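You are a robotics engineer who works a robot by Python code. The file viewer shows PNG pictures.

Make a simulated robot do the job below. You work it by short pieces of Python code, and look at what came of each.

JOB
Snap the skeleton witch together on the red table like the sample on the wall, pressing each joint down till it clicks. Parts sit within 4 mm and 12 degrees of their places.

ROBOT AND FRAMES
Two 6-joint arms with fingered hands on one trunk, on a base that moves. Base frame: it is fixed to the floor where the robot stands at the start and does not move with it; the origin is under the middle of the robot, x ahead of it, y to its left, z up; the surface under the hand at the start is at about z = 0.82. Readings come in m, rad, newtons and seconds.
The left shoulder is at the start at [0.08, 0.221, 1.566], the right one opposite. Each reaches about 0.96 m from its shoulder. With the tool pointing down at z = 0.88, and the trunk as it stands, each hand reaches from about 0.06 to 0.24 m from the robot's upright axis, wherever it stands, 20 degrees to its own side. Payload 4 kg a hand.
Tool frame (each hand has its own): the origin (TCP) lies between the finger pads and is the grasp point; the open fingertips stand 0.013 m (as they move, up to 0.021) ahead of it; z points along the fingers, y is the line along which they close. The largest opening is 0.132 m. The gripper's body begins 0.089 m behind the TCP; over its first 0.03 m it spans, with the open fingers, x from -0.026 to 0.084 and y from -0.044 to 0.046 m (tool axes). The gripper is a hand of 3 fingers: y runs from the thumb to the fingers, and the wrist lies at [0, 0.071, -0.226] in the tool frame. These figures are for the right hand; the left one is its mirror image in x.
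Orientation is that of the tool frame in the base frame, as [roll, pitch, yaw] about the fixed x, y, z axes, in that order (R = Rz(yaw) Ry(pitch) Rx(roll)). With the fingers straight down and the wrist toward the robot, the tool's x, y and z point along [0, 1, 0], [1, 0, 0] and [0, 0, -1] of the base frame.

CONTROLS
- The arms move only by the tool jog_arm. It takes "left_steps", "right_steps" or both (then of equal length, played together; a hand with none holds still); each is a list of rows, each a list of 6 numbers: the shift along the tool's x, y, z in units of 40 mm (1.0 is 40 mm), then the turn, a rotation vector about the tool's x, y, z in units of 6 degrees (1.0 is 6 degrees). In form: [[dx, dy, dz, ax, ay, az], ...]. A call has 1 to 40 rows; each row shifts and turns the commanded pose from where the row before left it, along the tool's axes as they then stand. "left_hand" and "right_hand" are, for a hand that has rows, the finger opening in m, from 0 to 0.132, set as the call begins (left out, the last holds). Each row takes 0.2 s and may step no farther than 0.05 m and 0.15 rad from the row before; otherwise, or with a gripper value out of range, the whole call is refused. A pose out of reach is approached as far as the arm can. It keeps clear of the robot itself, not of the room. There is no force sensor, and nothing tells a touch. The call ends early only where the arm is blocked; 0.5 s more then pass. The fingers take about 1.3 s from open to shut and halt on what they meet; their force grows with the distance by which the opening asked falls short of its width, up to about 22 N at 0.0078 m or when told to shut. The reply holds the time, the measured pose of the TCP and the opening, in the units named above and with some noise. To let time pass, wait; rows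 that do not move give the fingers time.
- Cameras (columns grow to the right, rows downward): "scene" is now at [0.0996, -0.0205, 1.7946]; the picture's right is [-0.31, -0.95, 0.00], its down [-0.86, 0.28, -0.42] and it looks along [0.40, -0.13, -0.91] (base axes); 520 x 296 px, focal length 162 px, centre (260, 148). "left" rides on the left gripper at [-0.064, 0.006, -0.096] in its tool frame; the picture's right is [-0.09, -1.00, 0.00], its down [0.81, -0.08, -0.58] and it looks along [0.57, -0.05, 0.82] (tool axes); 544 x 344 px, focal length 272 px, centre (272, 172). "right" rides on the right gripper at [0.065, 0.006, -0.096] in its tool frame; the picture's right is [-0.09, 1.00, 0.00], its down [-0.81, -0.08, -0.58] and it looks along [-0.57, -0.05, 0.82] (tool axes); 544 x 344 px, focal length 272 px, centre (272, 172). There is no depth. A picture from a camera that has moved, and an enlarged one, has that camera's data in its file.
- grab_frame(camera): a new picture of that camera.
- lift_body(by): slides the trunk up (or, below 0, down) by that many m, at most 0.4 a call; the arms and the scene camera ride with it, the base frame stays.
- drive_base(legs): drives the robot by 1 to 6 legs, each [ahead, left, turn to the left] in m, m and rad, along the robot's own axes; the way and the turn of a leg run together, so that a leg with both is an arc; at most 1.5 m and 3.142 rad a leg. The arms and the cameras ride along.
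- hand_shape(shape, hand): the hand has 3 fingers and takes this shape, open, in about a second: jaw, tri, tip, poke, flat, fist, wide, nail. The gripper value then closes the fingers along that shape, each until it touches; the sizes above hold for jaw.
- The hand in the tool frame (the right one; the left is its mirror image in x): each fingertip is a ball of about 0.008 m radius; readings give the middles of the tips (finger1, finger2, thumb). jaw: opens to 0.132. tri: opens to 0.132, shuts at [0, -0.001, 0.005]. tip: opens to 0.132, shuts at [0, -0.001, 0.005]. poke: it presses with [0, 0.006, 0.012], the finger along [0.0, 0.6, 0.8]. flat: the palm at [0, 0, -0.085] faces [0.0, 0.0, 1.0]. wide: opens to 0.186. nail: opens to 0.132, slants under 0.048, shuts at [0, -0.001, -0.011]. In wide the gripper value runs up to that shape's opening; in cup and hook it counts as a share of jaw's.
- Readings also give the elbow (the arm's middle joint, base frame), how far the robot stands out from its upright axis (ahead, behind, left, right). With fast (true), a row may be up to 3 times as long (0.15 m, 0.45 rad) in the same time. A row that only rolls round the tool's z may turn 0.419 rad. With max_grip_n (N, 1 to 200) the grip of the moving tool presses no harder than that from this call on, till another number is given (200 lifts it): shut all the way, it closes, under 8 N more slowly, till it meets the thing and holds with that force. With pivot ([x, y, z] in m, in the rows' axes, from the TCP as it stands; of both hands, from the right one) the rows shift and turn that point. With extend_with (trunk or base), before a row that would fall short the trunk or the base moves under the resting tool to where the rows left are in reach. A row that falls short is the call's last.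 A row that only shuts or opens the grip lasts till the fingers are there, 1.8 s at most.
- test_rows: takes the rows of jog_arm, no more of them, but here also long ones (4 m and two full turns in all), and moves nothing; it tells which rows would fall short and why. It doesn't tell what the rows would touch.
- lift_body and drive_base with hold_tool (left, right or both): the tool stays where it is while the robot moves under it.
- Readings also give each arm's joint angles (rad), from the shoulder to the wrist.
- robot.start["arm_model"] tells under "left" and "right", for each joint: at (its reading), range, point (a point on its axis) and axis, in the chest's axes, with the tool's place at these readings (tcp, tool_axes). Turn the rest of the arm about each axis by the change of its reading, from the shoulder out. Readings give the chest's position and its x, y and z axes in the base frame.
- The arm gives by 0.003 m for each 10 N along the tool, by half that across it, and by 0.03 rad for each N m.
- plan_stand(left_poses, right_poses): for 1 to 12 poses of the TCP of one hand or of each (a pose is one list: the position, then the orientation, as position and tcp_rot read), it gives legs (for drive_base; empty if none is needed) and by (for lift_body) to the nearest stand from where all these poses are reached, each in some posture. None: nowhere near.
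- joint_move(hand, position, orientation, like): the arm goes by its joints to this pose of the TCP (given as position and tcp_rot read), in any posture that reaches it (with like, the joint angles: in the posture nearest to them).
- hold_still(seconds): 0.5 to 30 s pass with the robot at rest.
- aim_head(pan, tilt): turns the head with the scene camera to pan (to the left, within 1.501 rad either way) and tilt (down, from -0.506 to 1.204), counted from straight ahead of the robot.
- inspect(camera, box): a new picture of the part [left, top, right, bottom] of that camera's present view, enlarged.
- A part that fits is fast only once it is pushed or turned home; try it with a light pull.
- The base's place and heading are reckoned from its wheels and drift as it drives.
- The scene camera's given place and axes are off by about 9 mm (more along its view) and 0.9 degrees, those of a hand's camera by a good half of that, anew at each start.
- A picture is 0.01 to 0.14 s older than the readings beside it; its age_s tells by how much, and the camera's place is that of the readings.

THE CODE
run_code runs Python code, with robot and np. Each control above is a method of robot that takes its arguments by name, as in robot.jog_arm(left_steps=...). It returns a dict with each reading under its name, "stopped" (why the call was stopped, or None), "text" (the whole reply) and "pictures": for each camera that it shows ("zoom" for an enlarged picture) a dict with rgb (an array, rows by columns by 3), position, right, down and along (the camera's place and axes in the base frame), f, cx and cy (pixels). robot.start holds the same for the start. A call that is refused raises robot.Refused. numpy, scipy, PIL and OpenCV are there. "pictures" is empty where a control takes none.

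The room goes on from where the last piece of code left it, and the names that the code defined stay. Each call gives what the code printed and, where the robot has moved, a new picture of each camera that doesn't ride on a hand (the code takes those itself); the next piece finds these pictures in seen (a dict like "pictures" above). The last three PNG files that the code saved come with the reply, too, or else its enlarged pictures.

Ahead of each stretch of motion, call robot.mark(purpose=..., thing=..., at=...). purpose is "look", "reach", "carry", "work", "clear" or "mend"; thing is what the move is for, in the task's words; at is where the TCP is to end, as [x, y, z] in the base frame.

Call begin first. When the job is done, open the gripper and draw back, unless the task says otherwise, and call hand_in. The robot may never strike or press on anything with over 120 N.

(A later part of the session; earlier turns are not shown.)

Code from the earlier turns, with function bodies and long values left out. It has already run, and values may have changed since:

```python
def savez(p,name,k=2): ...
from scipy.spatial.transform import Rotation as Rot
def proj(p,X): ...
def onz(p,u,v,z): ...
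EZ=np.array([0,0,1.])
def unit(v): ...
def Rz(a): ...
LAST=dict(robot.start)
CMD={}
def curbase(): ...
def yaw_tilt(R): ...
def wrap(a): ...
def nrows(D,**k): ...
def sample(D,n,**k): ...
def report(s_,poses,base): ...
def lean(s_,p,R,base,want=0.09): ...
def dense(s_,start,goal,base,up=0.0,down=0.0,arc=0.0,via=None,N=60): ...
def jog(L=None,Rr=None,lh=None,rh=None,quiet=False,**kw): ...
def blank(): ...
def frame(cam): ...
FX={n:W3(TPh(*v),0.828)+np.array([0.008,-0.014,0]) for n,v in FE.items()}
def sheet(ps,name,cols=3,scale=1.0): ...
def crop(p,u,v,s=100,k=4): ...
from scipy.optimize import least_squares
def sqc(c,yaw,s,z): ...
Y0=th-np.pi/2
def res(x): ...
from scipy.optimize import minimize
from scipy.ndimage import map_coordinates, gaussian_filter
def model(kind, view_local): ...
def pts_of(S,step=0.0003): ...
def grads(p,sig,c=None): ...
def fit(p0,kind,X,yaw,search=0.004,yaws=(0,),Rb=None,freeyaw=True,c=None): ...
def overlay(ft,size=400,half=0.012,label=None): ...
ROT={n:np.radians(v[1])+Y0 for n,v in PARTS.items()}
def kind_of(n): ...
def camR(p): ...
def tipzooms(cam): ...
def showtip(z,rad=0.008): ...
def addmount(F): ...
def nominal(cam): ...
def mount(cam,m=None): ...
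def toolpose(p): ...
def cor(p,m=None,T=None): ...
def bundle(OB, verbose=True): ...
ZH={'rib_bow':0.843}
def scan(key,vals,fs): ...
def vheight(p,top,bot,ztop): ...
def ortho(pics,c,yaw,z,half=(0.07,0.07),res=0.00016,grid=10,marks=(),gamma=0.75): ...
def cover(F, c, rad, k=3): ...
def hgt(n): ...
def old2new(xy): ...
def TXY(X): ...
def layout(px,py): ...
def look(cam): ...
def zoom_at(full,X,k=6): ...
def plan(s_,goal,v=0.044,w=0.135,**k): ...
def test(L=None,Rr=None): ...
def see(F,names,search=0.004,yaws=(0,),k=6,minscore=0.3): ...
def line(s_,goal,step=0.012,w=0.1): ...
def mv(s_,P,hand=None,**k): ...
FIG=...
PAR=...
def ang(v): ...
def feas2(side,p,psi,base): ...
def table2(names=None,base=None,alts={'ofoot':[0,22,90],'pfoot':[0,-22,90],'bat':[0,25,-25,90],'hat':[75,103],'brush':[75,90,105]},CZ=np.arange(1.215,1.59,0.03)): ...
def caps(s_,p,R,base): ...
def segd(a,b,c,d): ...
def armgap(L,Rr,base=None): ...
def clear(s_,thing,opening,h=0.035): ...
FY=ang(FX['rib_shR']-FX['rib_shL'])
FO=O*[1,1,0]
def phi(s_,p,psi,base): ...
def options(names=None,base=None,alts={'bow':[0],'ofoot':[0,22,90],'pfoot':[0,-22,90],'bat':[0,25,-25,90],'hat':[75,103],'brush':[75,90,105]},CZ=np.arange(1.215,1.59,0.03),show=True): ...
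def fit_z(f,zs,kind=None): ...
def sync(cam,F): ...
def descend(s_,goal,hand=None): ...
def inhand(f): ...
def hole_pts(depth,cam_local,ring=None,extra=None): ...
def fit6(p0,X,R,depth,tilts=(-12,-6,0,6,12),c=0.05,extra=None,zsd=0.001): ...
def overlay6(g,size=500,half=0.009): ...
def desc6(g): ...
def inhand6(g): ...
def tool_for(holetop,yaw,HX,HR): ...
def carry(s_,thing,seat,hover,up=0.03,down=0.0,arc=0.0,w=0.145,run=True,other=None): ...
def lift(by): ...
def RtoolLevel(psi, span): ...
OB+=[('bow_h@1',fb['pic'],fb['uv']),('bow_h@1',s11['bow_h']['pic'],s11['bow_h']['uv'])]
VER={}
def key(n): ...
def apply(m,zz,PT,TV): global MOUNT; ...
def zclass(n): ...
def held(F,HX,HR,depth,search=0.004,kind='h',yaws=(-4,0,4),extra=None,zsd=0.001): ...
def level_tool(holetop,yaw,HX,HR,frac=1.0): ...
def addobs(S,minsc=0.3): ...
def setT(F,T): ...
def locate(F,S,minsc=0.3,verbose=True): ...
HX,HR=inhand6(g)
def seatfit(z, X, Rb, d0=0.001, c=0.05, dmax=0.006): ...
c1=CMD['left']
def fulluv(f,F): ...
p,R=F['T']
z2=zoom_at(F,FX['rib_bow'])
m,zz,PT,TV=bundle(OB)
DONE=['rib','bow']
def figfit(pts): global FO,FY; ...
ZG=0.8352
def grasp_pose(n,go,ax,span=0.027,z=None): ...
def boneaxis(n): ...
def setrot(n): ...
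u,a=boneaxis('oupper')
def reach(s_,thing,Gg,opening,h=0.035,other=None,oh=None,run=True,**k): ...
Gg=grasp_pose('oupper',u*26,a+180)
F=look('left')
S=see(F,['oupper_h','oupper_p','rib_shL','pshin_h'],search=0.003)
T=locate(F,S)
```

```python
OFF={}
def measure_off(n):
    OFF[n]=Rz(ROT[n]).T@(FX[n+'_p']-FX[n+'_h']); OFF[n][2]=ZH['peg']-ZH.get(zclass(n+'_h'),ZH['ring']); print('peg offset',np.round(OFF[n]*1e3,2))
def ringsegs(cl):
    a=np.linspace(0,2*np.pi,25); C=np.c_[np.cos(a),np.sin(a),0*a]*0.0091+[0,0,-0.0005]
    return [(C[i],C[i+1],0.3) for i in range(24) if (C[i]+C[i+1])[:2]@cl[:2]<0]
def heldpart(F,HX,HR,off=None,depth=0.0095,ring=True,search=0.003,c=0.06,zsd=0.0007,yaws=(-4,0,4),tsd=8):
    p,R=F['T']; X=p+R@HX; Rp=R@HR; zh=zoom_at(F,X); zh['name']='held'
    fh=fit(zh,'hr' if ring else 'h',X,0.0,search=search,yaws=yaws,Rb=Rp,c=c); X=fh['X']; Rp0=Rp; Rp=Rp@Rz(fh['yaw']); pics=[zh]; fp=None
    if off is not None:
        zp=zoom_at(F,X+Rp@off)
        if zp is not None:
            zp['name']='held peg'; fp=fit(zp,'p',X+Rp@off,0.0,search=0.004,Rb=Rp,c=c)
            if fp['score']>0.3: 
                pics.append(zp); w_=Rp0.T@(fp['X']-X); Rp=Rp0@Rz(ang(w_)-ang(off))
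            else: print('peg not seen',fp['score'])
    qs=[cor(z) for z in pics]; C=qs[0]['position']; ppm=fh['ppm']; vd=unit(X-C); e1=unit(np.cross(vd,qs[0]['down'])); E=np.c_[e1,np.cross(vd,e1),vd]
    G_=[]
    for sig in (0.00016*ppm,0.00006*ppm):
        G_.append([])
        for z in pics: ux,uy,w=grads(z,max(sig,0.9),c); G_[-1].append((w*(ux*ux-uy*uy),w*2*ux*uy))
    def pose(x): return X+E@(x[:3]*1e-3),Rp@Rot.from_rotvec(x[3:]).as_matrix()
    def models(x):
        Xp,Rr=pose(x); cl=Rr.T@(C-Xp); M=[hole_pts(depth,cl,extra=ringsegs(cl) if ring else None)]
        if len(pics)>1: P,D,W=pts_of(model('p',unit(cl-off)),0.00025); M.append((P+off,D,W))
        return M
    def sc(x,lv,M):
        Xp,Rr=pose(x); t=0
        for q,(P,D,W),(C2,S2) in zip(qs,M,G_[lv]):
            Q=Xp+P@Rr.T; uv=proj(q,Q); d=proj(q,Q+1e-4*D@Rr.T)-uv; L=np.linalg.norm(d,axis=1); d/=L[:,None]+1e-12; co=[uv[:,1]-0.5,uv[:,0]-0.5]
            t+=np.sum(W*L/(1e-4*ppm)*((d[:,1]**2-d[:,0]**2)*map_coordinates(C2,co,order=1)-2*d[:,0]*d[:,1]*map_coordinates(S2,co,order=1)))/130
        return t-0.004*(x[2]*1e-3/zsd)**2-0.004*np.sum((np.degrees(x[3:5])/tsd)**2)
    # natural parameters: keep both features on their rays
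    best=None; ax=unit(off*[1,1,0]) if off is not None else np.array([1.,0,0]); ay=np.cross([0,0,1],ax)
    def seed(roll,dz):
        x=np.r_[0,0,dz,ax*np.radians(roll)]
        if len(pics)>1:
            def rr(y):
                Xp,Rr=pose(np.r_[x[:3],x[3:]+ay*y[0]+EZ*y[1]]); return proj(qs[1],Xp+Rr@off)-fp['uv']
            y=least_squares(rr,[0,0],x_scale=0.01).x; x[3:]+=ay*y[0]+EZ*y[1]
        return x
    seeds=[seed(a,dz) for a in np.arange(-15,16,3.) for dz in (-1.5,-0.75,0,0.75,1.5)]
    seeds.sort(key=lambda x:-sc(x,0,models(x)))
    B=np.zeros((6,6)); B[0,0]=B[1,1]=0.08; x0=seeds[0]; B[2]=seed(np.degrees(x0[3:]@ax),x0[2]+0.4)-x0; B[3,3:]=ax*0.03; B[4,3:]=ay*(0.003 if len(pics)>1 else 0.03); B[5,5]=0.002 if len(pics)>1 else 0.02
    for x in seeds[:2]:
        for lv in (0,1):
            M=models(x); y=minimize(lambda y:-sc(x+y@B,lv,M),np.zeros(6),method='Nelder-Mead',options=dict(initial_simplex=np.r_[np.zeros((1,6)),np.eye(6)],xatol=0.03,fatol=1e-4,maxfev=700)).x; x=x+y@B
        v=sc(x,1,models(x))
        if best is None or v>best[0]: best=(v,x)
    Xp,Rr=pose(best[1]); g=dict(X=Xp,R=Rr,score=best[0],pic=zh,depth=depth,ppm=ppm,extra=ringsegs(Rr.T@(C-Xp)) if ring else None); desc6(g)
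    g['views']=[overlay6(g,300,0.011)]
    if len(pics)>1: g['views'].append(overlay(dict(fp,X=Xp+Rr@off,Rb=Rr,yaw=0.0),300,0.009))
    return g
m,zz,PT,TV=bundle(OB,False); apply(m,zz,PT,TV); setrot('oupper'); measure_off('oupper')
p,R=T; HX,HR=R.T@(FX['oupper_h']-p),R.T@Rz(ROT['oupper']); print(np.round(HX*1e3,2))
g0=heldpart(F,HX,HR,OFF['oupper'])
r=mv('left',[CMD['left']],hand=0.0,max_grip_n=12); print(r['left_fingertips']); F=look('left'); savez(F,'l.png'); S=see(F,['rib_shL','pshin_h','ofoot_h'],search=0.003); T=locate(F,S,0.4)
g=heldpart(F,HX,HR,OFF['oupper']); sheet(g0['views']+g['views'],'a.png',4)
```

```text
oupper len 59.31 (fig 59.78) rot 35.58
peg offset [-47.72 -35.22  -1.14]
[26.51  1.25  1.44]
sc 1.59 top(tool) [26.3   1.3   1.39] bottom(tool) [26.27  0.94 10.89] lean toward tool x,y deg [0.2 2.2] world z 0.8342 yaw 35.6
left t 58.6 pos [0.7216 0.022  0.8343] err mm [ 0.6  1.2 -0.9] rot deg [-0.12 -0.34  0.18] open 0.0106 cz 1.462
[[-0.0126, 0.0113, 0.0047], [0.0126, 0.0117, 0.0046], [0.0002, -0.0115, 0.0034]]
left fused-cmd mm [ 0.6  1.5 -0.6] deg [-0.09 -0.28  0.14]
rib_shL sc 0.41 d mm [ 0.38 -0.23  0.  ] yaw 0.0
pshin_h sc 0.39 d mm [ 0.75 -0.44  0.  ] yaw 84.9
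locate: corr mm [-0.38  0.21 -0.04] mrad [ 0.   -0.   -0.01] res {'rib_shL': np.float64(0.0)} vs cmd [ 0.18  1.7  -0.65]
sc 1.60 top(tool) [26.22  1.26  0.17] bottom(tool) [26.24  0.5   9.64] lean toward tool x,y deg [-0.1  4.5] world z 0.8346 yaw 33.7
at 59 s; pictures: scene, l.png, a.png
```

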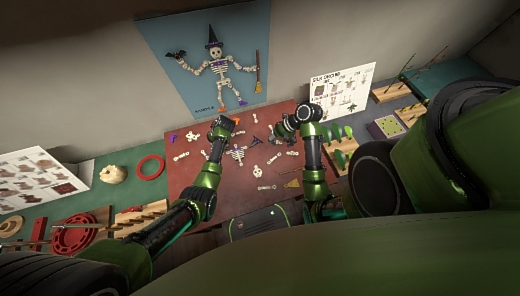

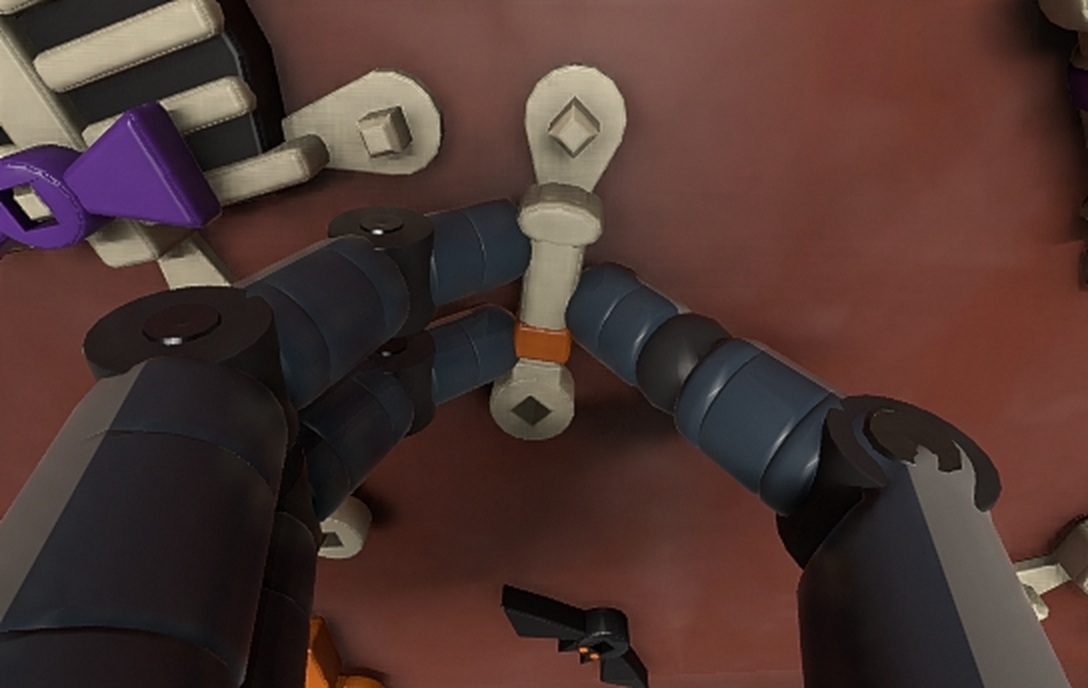

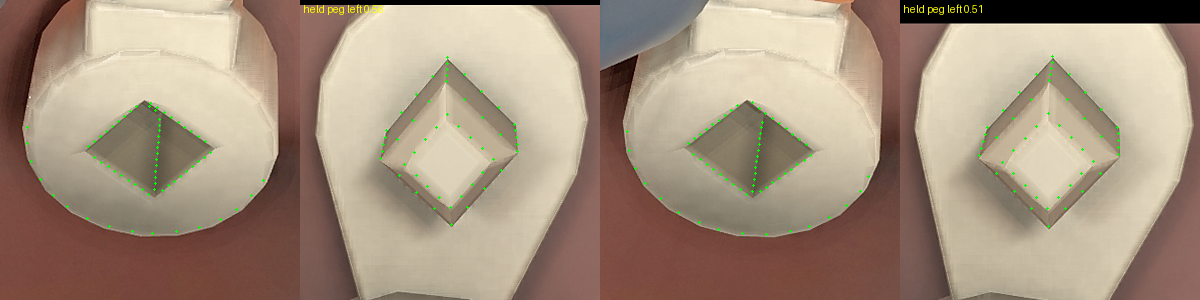

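```python
HX,HR=inhand6(g); CMD['left']=T
def seat_pose(n,HX,HR,frac=1.0,top=None):
    tp=FX[PAR[n]].copy(); tp[2]=top or ZH['ring']; return level_tool(tp,FY,HX,HR,frac)
seat=seat_pose('oupper',HX,HR,0.8)
r=carry('left','orange upper arm',seat,(seat[0]+EZ*0.015,seat[1]),up=0.025,down=0.02)
F=look('left'); savez(F,'l.png'); S=see(F,['rib_shR','rib_neck','rib_spine','pshin_h','pshin_p','pupper_h'],search=0.004); T=locate(F,S,0.36)
g=heldpart(F,HX,HR,OFF['oupper']); bot=g['X']-g['R'][:,2]*0.0095; print('peg-bottom',np.round((FX['rib_shL']-bot)*1e3,2),'tilt',np.round(np.degrees(g['R'][:2,2]),1),'yaw err',np.degrees(wrap(ang(g['R'][:,0])-FY)))
sheet([overlay(f,300) for f in S.values()]+g['views'],'a.png',4)
```

```text
left rows 7 min margin 0.35 max dq 0.11 zmin 0.849 wall 0.161 qend [-0.47  0.11  0.    1.53 -0.59 -1.38 -1.95]
rows 9 gap 0.132 max tilt 4
left t 61.0 pos [0.6697 0.038  0.8468] err mm [-1.3  1.  -2.5] rot deg [-0.03  0.17 -0.06] open 0.0104 cz 1.4613
left fused-cmd mm [-1.1  0.9 -2.9] deg [ 0.03  0.17 -0.08]
rib_shR sc 0.12 d mm [0.86 8.98 0.  ] yaw 0.5
rib_neck sc 0.47 d mm [-0.37  0.91  0.  ] yaw -0.0
rib_spine sc 0.49 d mm [0.47 0.55 0.  ] yaw -0.1
pshin_h sc 0.57 d mm [-0.89  1.22  0.  ] yaw 84.7
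pshin_p sc 0.40 d mm [-0.85  1.63  0.  ] yaw 84.8
locate: corr mm [0.03 0.12 0.75] mrad [-0.23 -0.36 -0.12] res {'rib_neck': np.float64(0.1), 'rib_spine': np.float64(0.3), 'pshin_h': np.float64(0.5), 'pshin_p': np.float64(0.5)} vs cmd [-1.04  0.97 -2.13]
sc 1.73 top(tool) [26.21  1.26  0.35] bottom(tool) [26.21  0.53  9.82] lean toward tool x,y deg [0.  4.4] world z 0.8468 yaw -0.1
peg-bottom [ 1.01 -1.02 -4.31] tilt [-0.5 -0.4] yaw err 0.06969555480314564
at 61 s; pictures: scene, l.png, a.png
```

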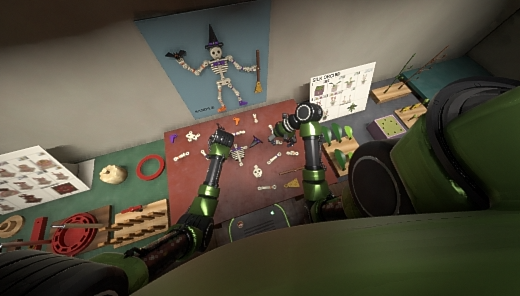

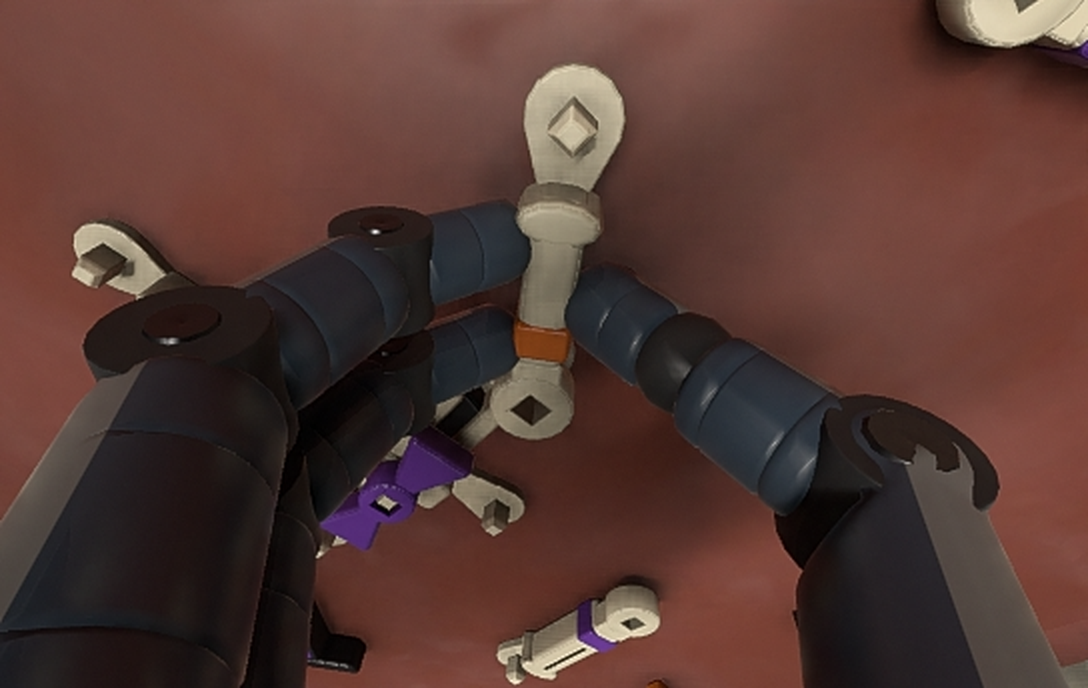

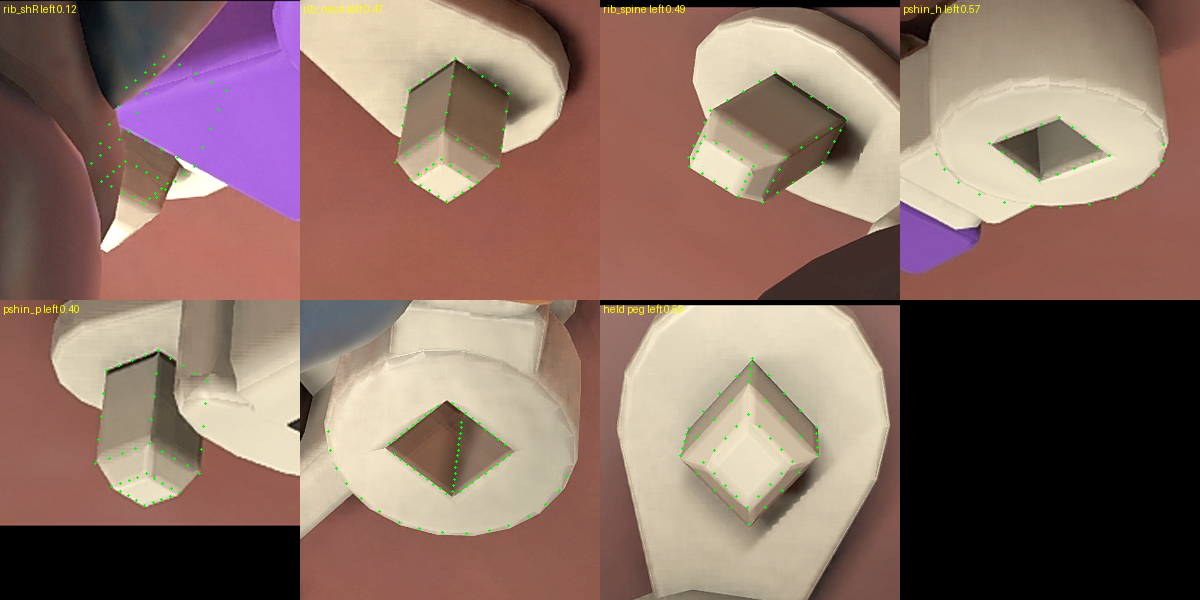

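```python
addobs(S,0.38); HX,HR=inhand6(g); d=FX['rib_shL']-bot; c0=CMD['left']
r=mv('left',[(c0[0]+d*[1,1,0]+EZ*h,c0[1]) for h in (-0.0012,-0.0033,-0.0033)])
F=look('left'); S=see(F,['rib_neck','rib_spine','pshin_h'],search=0.003); T=locate(F,S,0.36)
bot=T[0]+T[1]@(HX-HR[:,2]*0.0095); print('peg-bottom',np.round((FX['rib_shL']-bot)*1e3,2)); savez(F,'l.png')
```

```text
left t 62.0 pos [0.6717 0.0359 0.8448] err mm [-0.3 -0.1 -1.2] rot deg [ 0.01  0.07 -0.06] open 0.0104 cz 1.4613
left fused-cmd mm [-0.  -0.2 -0.8] deg [ 0.05  0.13 -0.13]
rib_neck sc 0.42 d mm [ 0.57 -0.33  0.  ] yaw -0.4
rib_spine sc 0.48 d mm [ 0.34 -0.27  0.  ] yaw -0.2
pshin_h sc 0.59 d mm [ 0.67 -0.34  0.  ] yaw 85.0
locate: corr mm [-0.47  0.08 -0.18] mrad [ 0.02 -0.01 -0.04] res {'rib_neck': np.float64(0.1), 'rib_spine': np.float64(0.0), 'pshin_h': np.float64(0.0)} vs cmd [-0.51 -0.07 -1.  ]
peg-bottom [-0.51  1.04 -2.13]
at 62 s; pictures: scene, l.png
```

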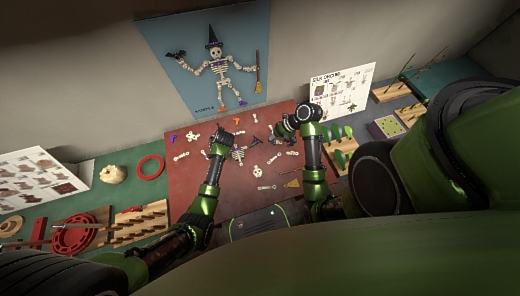

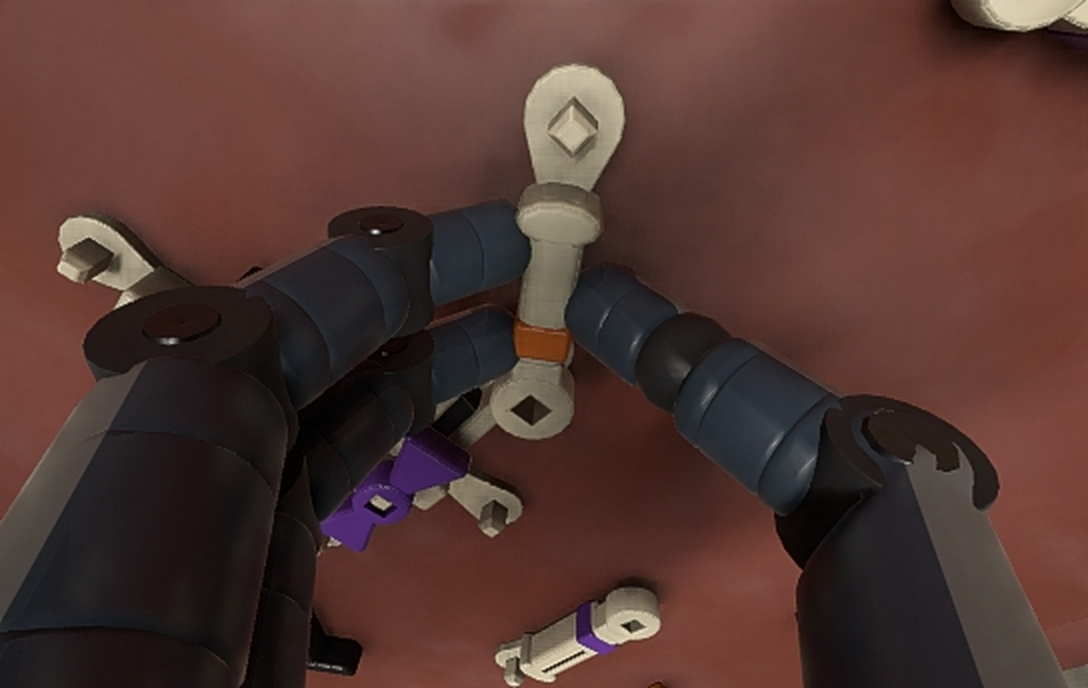

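```python
def press(s_,n,thing,F,HX,HR,over=0.002,gain=0.8,depth=0.0095,top=None,peg=None):
    T=F['T']; bot=T[0]+T[1]@(HX-HR[:,2]*depth); d=((FX[PAR[n]] if peg is None else peg)-bot)*[1,1,0]*gain; c0=CMD[s_]
    h=(T[0]+T[1]@HX)[2]-(top or ZH['ring']); gap=bot[2]-FX[PAR[n]][2]; print('to seat mm %.2f gap %.2f'%(h*1e3,gap*1e3),'shift',np.round(d*1e3,2))
    hs=[max(gap-0.0015,0.0003)]; hs+=list(np.linspace(hs[0],h+over,5)[1:]); hs.append(hs[-1])
    robot.mark(purpose='work',thing=thing,at=[float(x) for x in c0[0]+d-EZ*hs[-1]])
    return mv(s_,[(c0[0]+d-EZ*x,c0[1]) for x in hs])
r=press('left','oupper','orange upper arm',F,HX,HR); print(r['left_fingertips'])
F=look('left'); savez(F,'l.png'); S=see(F,['rib_neck','rib_spine','pshin_h','pshin_p'],search=0.003); T=locate(F,S,0.36); Fa,Sa=F,S
p,R=T; z=zoom_at(F,p+R@HX); z['name']='seat'; savez(z,'a.png',2); fs,x=seatfit(z,p+R@HX,R@HR); print('hole top',fs['X'])
```

```text
to seat mm 10.48 gap 2.13 shift [-0.41  0.83 -0.  ]
left t 63.5 pos [0.6702 0.036  0.833 ] err mm [-1.4 -0.8 -0.5] rot deg [-0.1   0.02 -0.06] open 0.0103 cz 1.4625
[[-0.0117, 0.0113, 0.0045], [0.0126, 0.0117, 0.0046], [0.0002, -0.0115, 0.0034]]
left fused-cmd mm [-0.7 -0.3  0.3] deg [ 0.01  0.02 -0.07]
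rib_neck sc 0.45 d mm [0.18 0.63 0.  ] yaw 0.1
rib_spine sc 0.51 d mm [ 0.82 -0.38  0.  ] yaw 0.2
pshin_h sc 0.55 d mm [-0.04  0.76  0.  ] yaw 85.1
locate: corr mm [-0.5   0.45  0.46] mrad [-0.3  -1.04 -1.31] res {'rib_neck': np.float64(1.8), 'rib_spine': np.float64(1.7), 'pshin_h': np.float64(0.8)} vs cmd [-1.17  0.13  0.78]
seat: peg top 1.79 mm under the rim, side -0.17 mm, sc 0.40, hole sc 0.71
hole top [0.67961735 0.01159576 0.83396498]
at 63 s; pictures: scene, l.png, a.png
```

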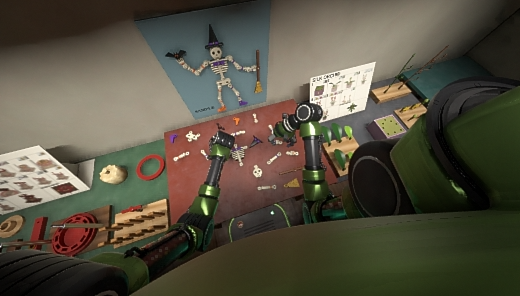

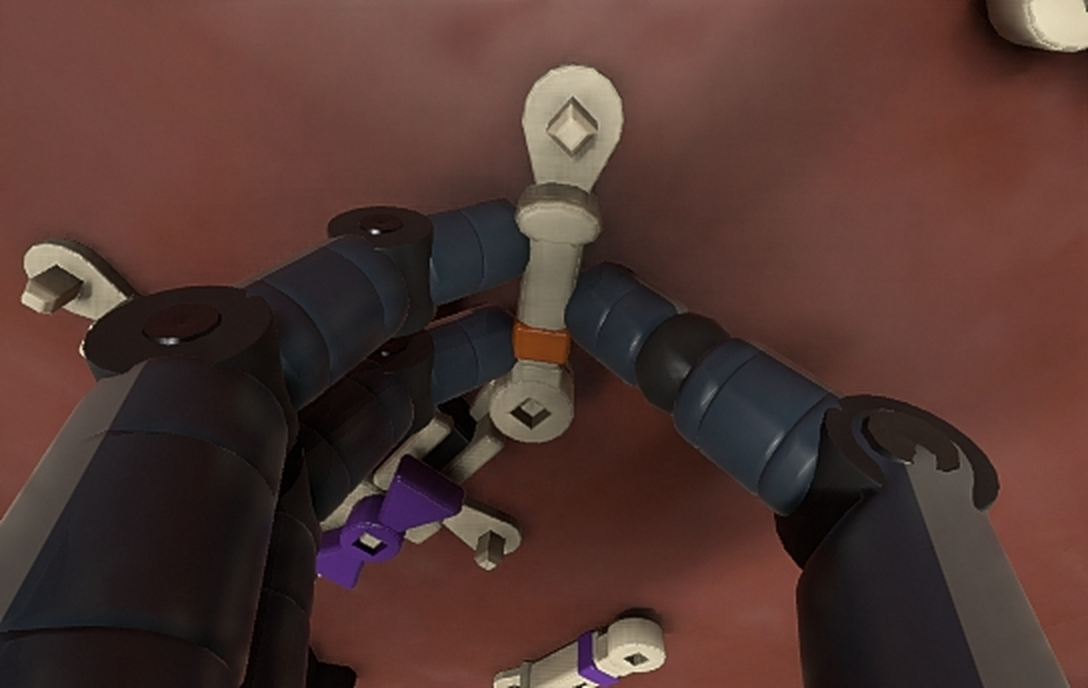

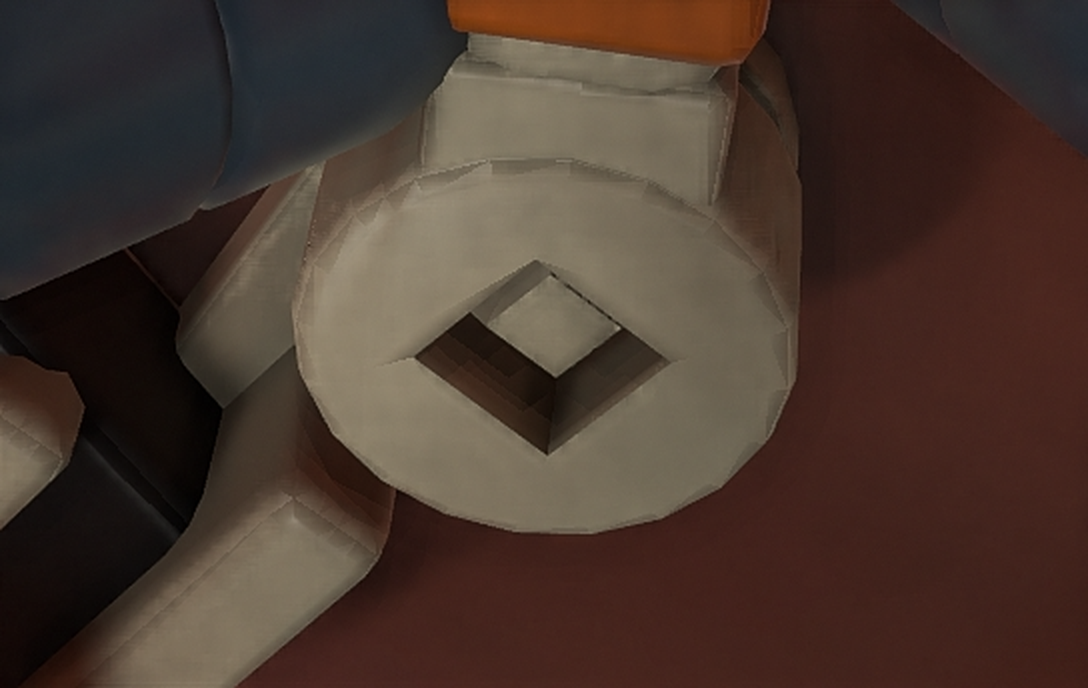

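```python
c1=CMD['left']; r=mv('left',[(c1[0]-EZ*h,c1[1]) for h in (0.0015,0.0025,0.0025)]); print(r['left_fingertips'])
F=look('left'); S=see(F,['rib_neck','rib_spine','pshin_h'],search=0.003); T=locate(F,S,0.36)
p,R=T; z=zoom_at(F,p+R@HX); z['name']='seat'; savez(z,'a.png',2); fs,x=seatfit(z,p+R@HX,R@HR); print('hole top',fs['X'])
for n in S: print(n,np.round(fulluv(S[n],F)-fulluv(Sa[n],Fa),2))
Fa,Sa=F,S
```

```text
left t 64.3 pos [0.6706 0.0361 0.8326] err mm [-1.  -0.7  1.6] rot deg [ 0.05 -0.04 -0.01] open 0.0109 cz 1.4624
[[-0.0117, 0.0113, 0.0045], [0.0126, 0.0117, 0.0046], [-0.0002, -0.0113, 0.0017]]
left fused-cmd mm [-0.2 -0.2  2.4] deg [ 0.12 -0.06 -0.03]
rib_neck sc 0.44 d mm [0.18 0.58 0.  ] yaw 0.0
rib_spine sc 0.51 d mm [ 0.84 -0.5   0.  ] yaw 0.2
pshin_h sc 0.55 d mm [-0.11  0.95  0.  ] yaw 84.9
locate: corr mm [-0.48  0.52  0.5 ] mrad [-0.36 -1.35 -1.73] res {'rib_neck': np.float64(1.4), 'rib_spine': np.float64(1.9), 'pshin_h': np.float64(1.2)} vs cmd [-0.72  0.3   2.91]
seat: peg top 0.99 mm under the rim, side -0.02 mm, sc 0.48, hole sc 0.79
hole top [0.67975956 0.01192123 0.8335626 ]
rib_neck [-1.04  0.71]
rib_spine [-2.45  0.59]
pshin_h [-0.65  0.52]
at 64 s; pictures: scene, a.png
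```

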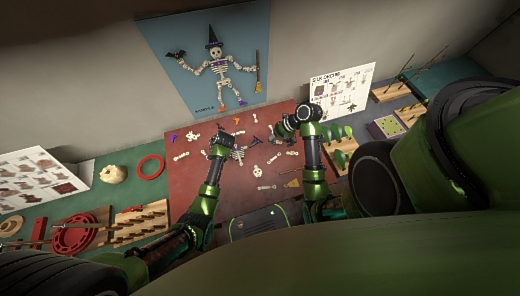

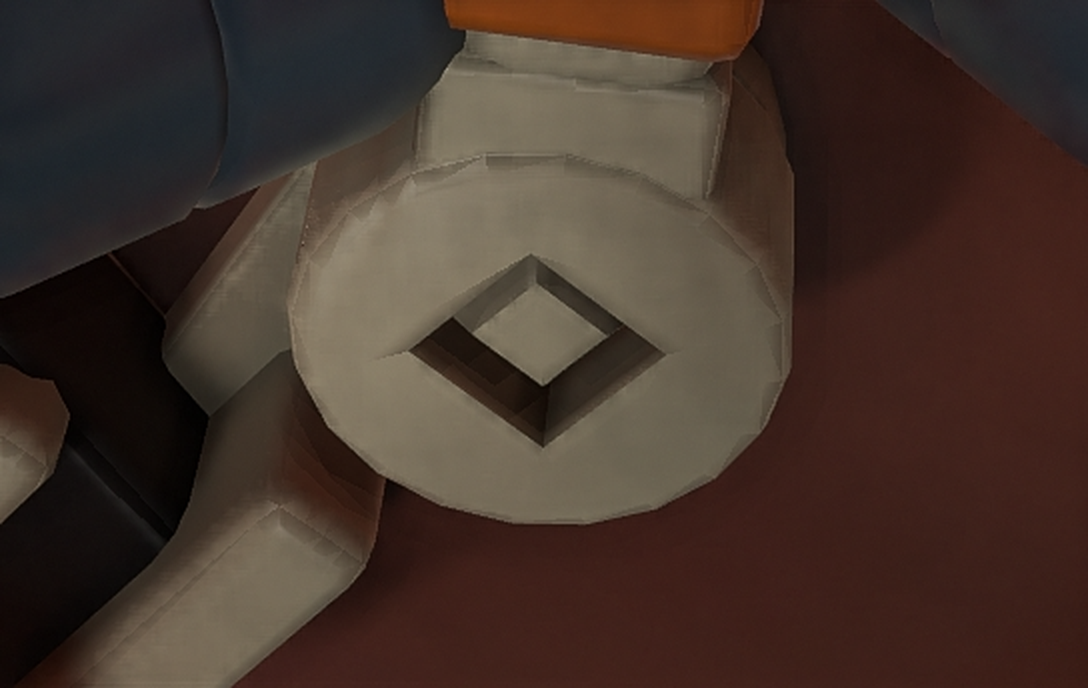

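```python
def pull(s_,F,HX,HR,refs,up=0.004,dmax=0.008):
    c=CMD[s_]; slack=max(0,F['T'][0][2]-c[0][2])+0.0012; h=slack+up; z0=F['T'][0][2]
    r=mv(s_,[(c[0]+EZ*x,c[1]) for x in (slack*0.8,h*0.8,h,h)]); F2=look(s_); p,R=F2['T']; print('rose mm %.1f'%((p[2]-z0)*1e3))
    z=zoom_at(F2,p+R@HX); z['name']='pull'; fs,x=seatfit(z,p+R@HX,R@HR,dmax=dmax); return F2,z,x,c[0]+EZ*(slack-0.0015)
F,z,x,prest=pull('left',F,HX,HR,[]); savez(F,'l.png'); savez(z,'a.png',2)
```

```text
left t 65.3 pos [0.669  0.0372 0.8382] err mm [-2.6  0.4 -0.9] rot deg [-0.01  0.12 -0.18] open 0.0108 cz 1.4615
left fused-cmd mm [-1.9 -0.2 -0.9] deg [ 0.09  0.12 -0.17]
rose mm 4.3
seat: peg top 1.09 mm under the rim, side 0.03 mm, sc 0.45, hole sc 0.78
at 65 s; pictures: scene, l.png, a.png
```

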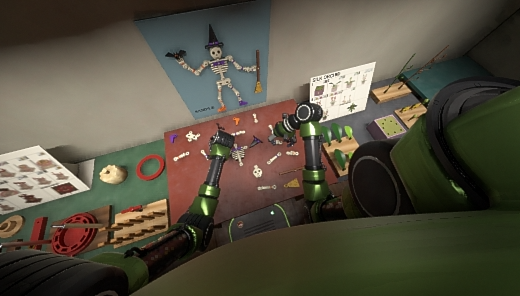

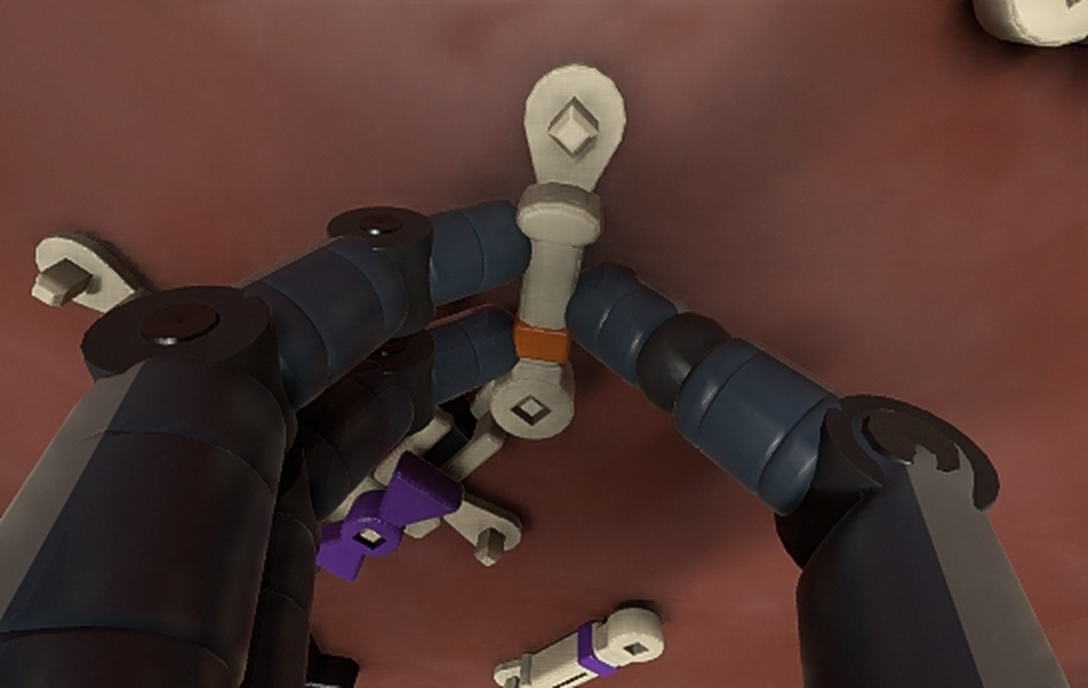

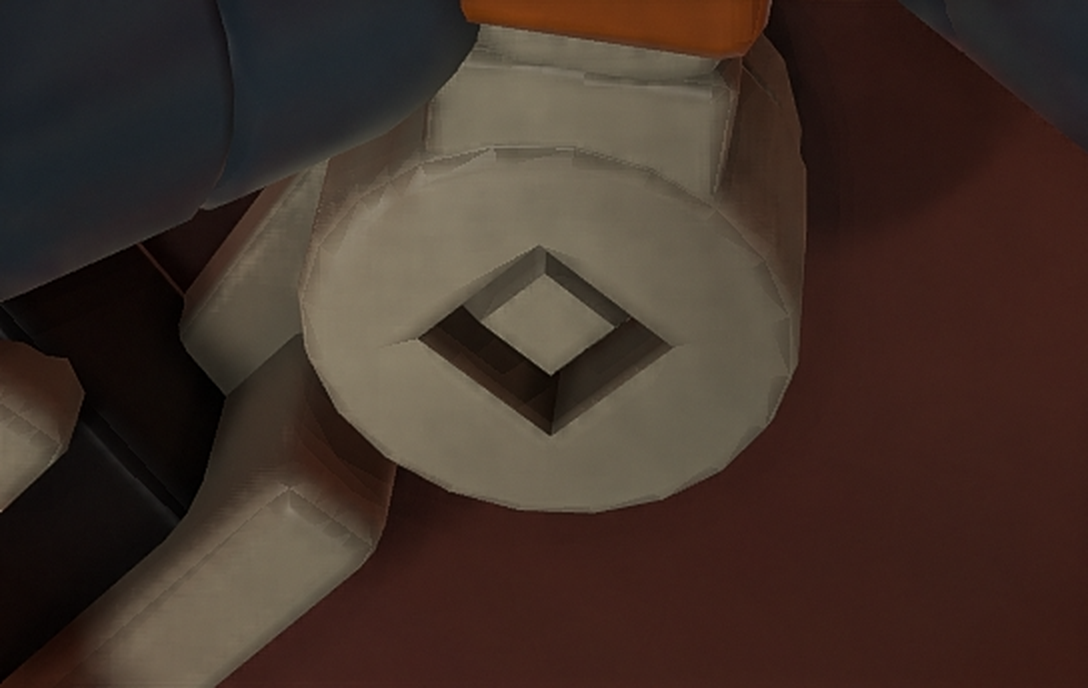

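```python
def setdown(s_,prest,thing,opening,h=0.035):
    c=CMD[s_]; mv(s_,[((c[0]+prest)/2,c[1]),(prest,c[1])]); return clear(s_,thing,opening,h)
def finish(n):
    DONE.append(n)
    if n+'_p' in FIG and n in OFF: FIG[n+'_p']=tuple(np.array(FIG[PAR[n]])+OFF[n][:2]*1e3)
    if n+'_h' in FX: FX[n+'_h'][:2]=FX[PAR[n]][:2]
    v=max(VER.values())+1
    for k in DONE: VER[k]=v
    figfit({'rib_shL':FX['rib_shL'],'rib_neck':FX['rib_neck']})
def isfig(n): return n.split('_')[0] in DONE
def survey(s_,fig,static,search=0.005,minsc=0.36,show='b.png',bund=False):
    F=look(s_); S=see(F,fig+static,search=search); S={n:f for n,f in S.items()}
    if show and S: sheet([overlay(f,250) for f in S.values()],show,6)
    S={n:f for n,f in S.items() if f['score']>minsc}; addobs(S,minsc)
    if bund:
        m,zz,PT,TV=bundle(OB); apply(m,zz,PT,TV); F['T']=TV.get((s_,F['t']),F['T'])
    else:
        St={n:f for n,f in S.items() if not isfig(n)}
        if St: locate(F,St,minsc)
    pts={n:onz(cor(f['pic'],T=F['T']),*f['uv'],FX[n][2]) for n,f in S.items() if isfig(n)}
    if pts: figfit(pts)
    return F,S
r=setdown('left',prest,'orange upper arm',0.022); finish('oupper')
F,S=survey('left',['oupper_p','rib_neck','rib_spine'],['pshin_h','pshin_p','pupper_h']); savez(F,'l.png')
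```

```text
left t 66.0 pos [0.6703 0.0363 0.8337] err mm [-1.3 -0.5  0.1] rot deg [-0.01  0.12 -0.06] open 0.0108 cz 1.4616
left t 68.2 pos [0.6708 0.0373 0.8675] err mm [-0.8  0.5 -1.1] rot deg [-0.01  0.12 -0.18] open 0.0235 cz 1.4615
figure at [-139.2  652. ] yaw -0.18 {'rib_shL': [0.0, -0.01], 'rib_neck': [-0.0, 0.01]}
left fused-cmd mm [-0.4  0.3 -1.7] deg [ 0.07  0.07 -0.17]
oupper_p sc 0.44 d mm [-0.58 -0.07  0.  ] yaw 0.4
rib_neck sc 0.48 d mm [0.1  0.79 0.  ] yaw 0.1
rib_spine sc 0.48 d mm [ 0.43 -0.43  0.  ] yaw 0.5
pshin_h sc 0.60 d mm [0.15 1.34 0.  ] yaw 85.6
pshin_p sc 0.43 d mm [-0.06  1.95  0.  ] yaw 84.7
locate: corr mm [-0.5  -0.82  0.46] mrad [-0.38 -0.    0.09] res {'pshin_h': np.float64(0.7), 'pshin_p': np.float64(1.0)} vs cmd [-0.88 -0.48 -1.21]
figure at [-138.3  652. ] yaw 0.30 {'oupper_p': [0.03, -0.03], 'rib_neck': [-0.09, 0.06], 'rib_spine': [0.05, -0.04]}
at 68 s; pictures: scene, b.png, l.png
```

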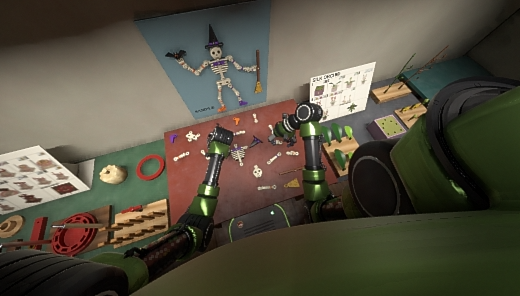

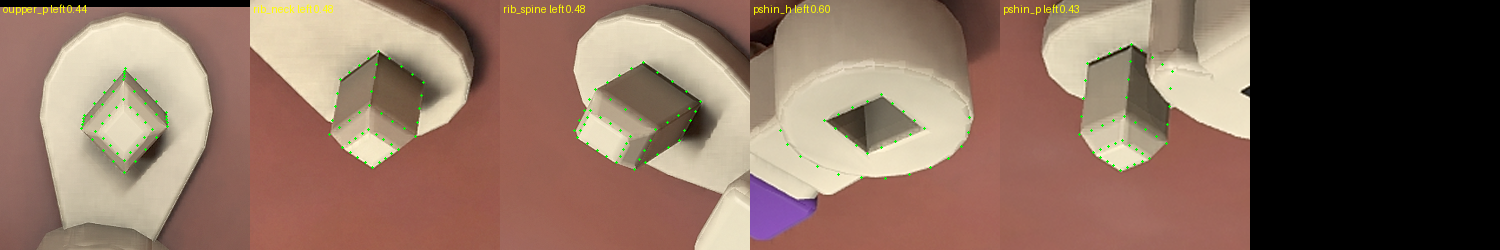

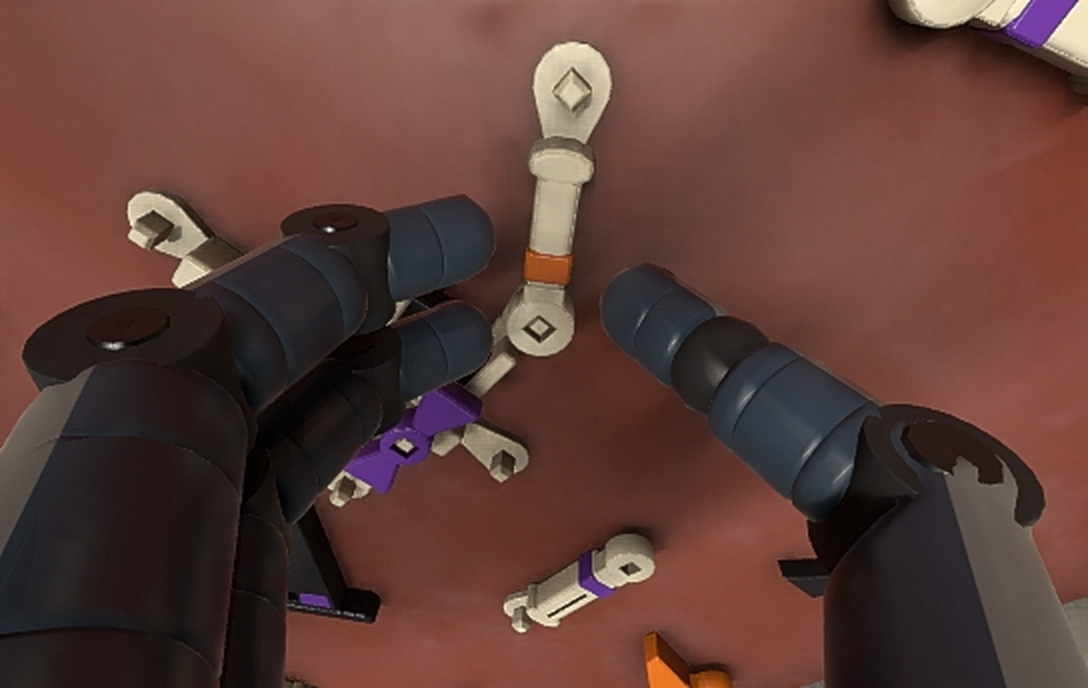

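```python
Fr=look('right'); CMD['right']=Fr['T']
setrot('skull'); Gs=grasp_pose('skull',np.array([0,11.]),90,0.062,0.8375)
Gp=grasp_pose('pelvis',np.array([0,-20.]),270,0.085)
def settle(P,n=1): return P+[P[-1]]*n
def both(Gl,Gr,hl=0.035,hr=0.035,kl={},kr={}):
    base=curbase(); Ds=[]
    for s_,G_,h,k in(('left',Gl,hl,kl),('right',Gr,hr,kr)):
        ph=G_[0]+EZ*h; Rh,tl=lean(s_,ph,G_[1],base,0.04); Ds.append(dense(s_,CMD[s_],(ph,Rh),base,**k)[0])
    n=max(nrows(D,w=0.145) for D in Ds); Ps=[sample(D,n,w=0.145) for D in Ds]
    for s_,P in zip(('left','right'),Ps): report(s_,P,base)
    print('gap %.3f'%armgap(*Ps)); return Ps
Pl,Pr=both(Gp,Gs,0.04,0.04,dict(arc=0.015),{})
robot.mark(purpose='reach',thing='skull',at=Gs[0].tolist())
if test(Pl,Pr):
    r=jog(settle(Pl),settle(Pr),lh=0.088,rh=0.06)
    F=look('right'); savez(F,'r.png'); S=see(F,['skull_h','skull_p','othigh_h','othigh_p','brush_h','pthigh_p'],search=0.004); sheet([overlay(f,250) for f in S.values()],'a.png',6)
    sheet([ortho(cover(F,Gs[0],0.035),FX['skull_h'],ROT['skull'],0.838,(0.04,0.055),0.00012)],'b.png',1)
```

```text
right fused-cmd mm [-0.  -1.  -2.2] deg [-0.02 -0.07  0.02]
skull len 45.88 (fig 46.10) rot -3.56
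left rows 8 min margin 0.55 max dq 0.13 zmin 0.872 wall 0.033 qend [-0.1   0.52  0.    1.   -0.62 -1.19 -1.98]
right rows 8 min margin 0.14 max dq 0.08 zmin 0.878 wall 0.274 qend [-0.26 -0.29  0.    2.    0.64 -1.49  1.91]
gap 0.143
left t 70.5 pos [0.8832 0.1417 0.8756] err mm [-1.5  1.9  0.4] rot deg [-0.07 -0.1  -0.18] open 0.0864 cz 1.4615
right t 70.5 pos [ 0.4844 -0.0615  0.8779] err mm [-2.4  1.8  0.4] rot deg [ 0.13  0.14 -0.01] open 0.0593 cz 1.4615
right fused-cmd mm [-1.1  1.4 -0. ] deg [ 0.1   0.15 -0.08]
skull_h sc 0.77 d mm [ 0.19 -0.04  0.  ] yaw -3.5
skull_p sc 0.43 d mm [0.17 0.01 0.  ] yaw -3.5
othigh_h sc 0.73 d mm [ 0.46 -0.13  0.  ] yaw 269.0
othigh_p sc 0.45 d mm [ 0.32 -0.22  0.  ] yaw 269.1
brush_h sc 0.01 d mm [-5.27  1.65  0.  ] yaw 85.9
pthigh_p sc 0.33 d mm [0.22 0.03 0.  ] yaw 266.0
at 70 s; pictures: scene, r.png, a.png, b.png
```

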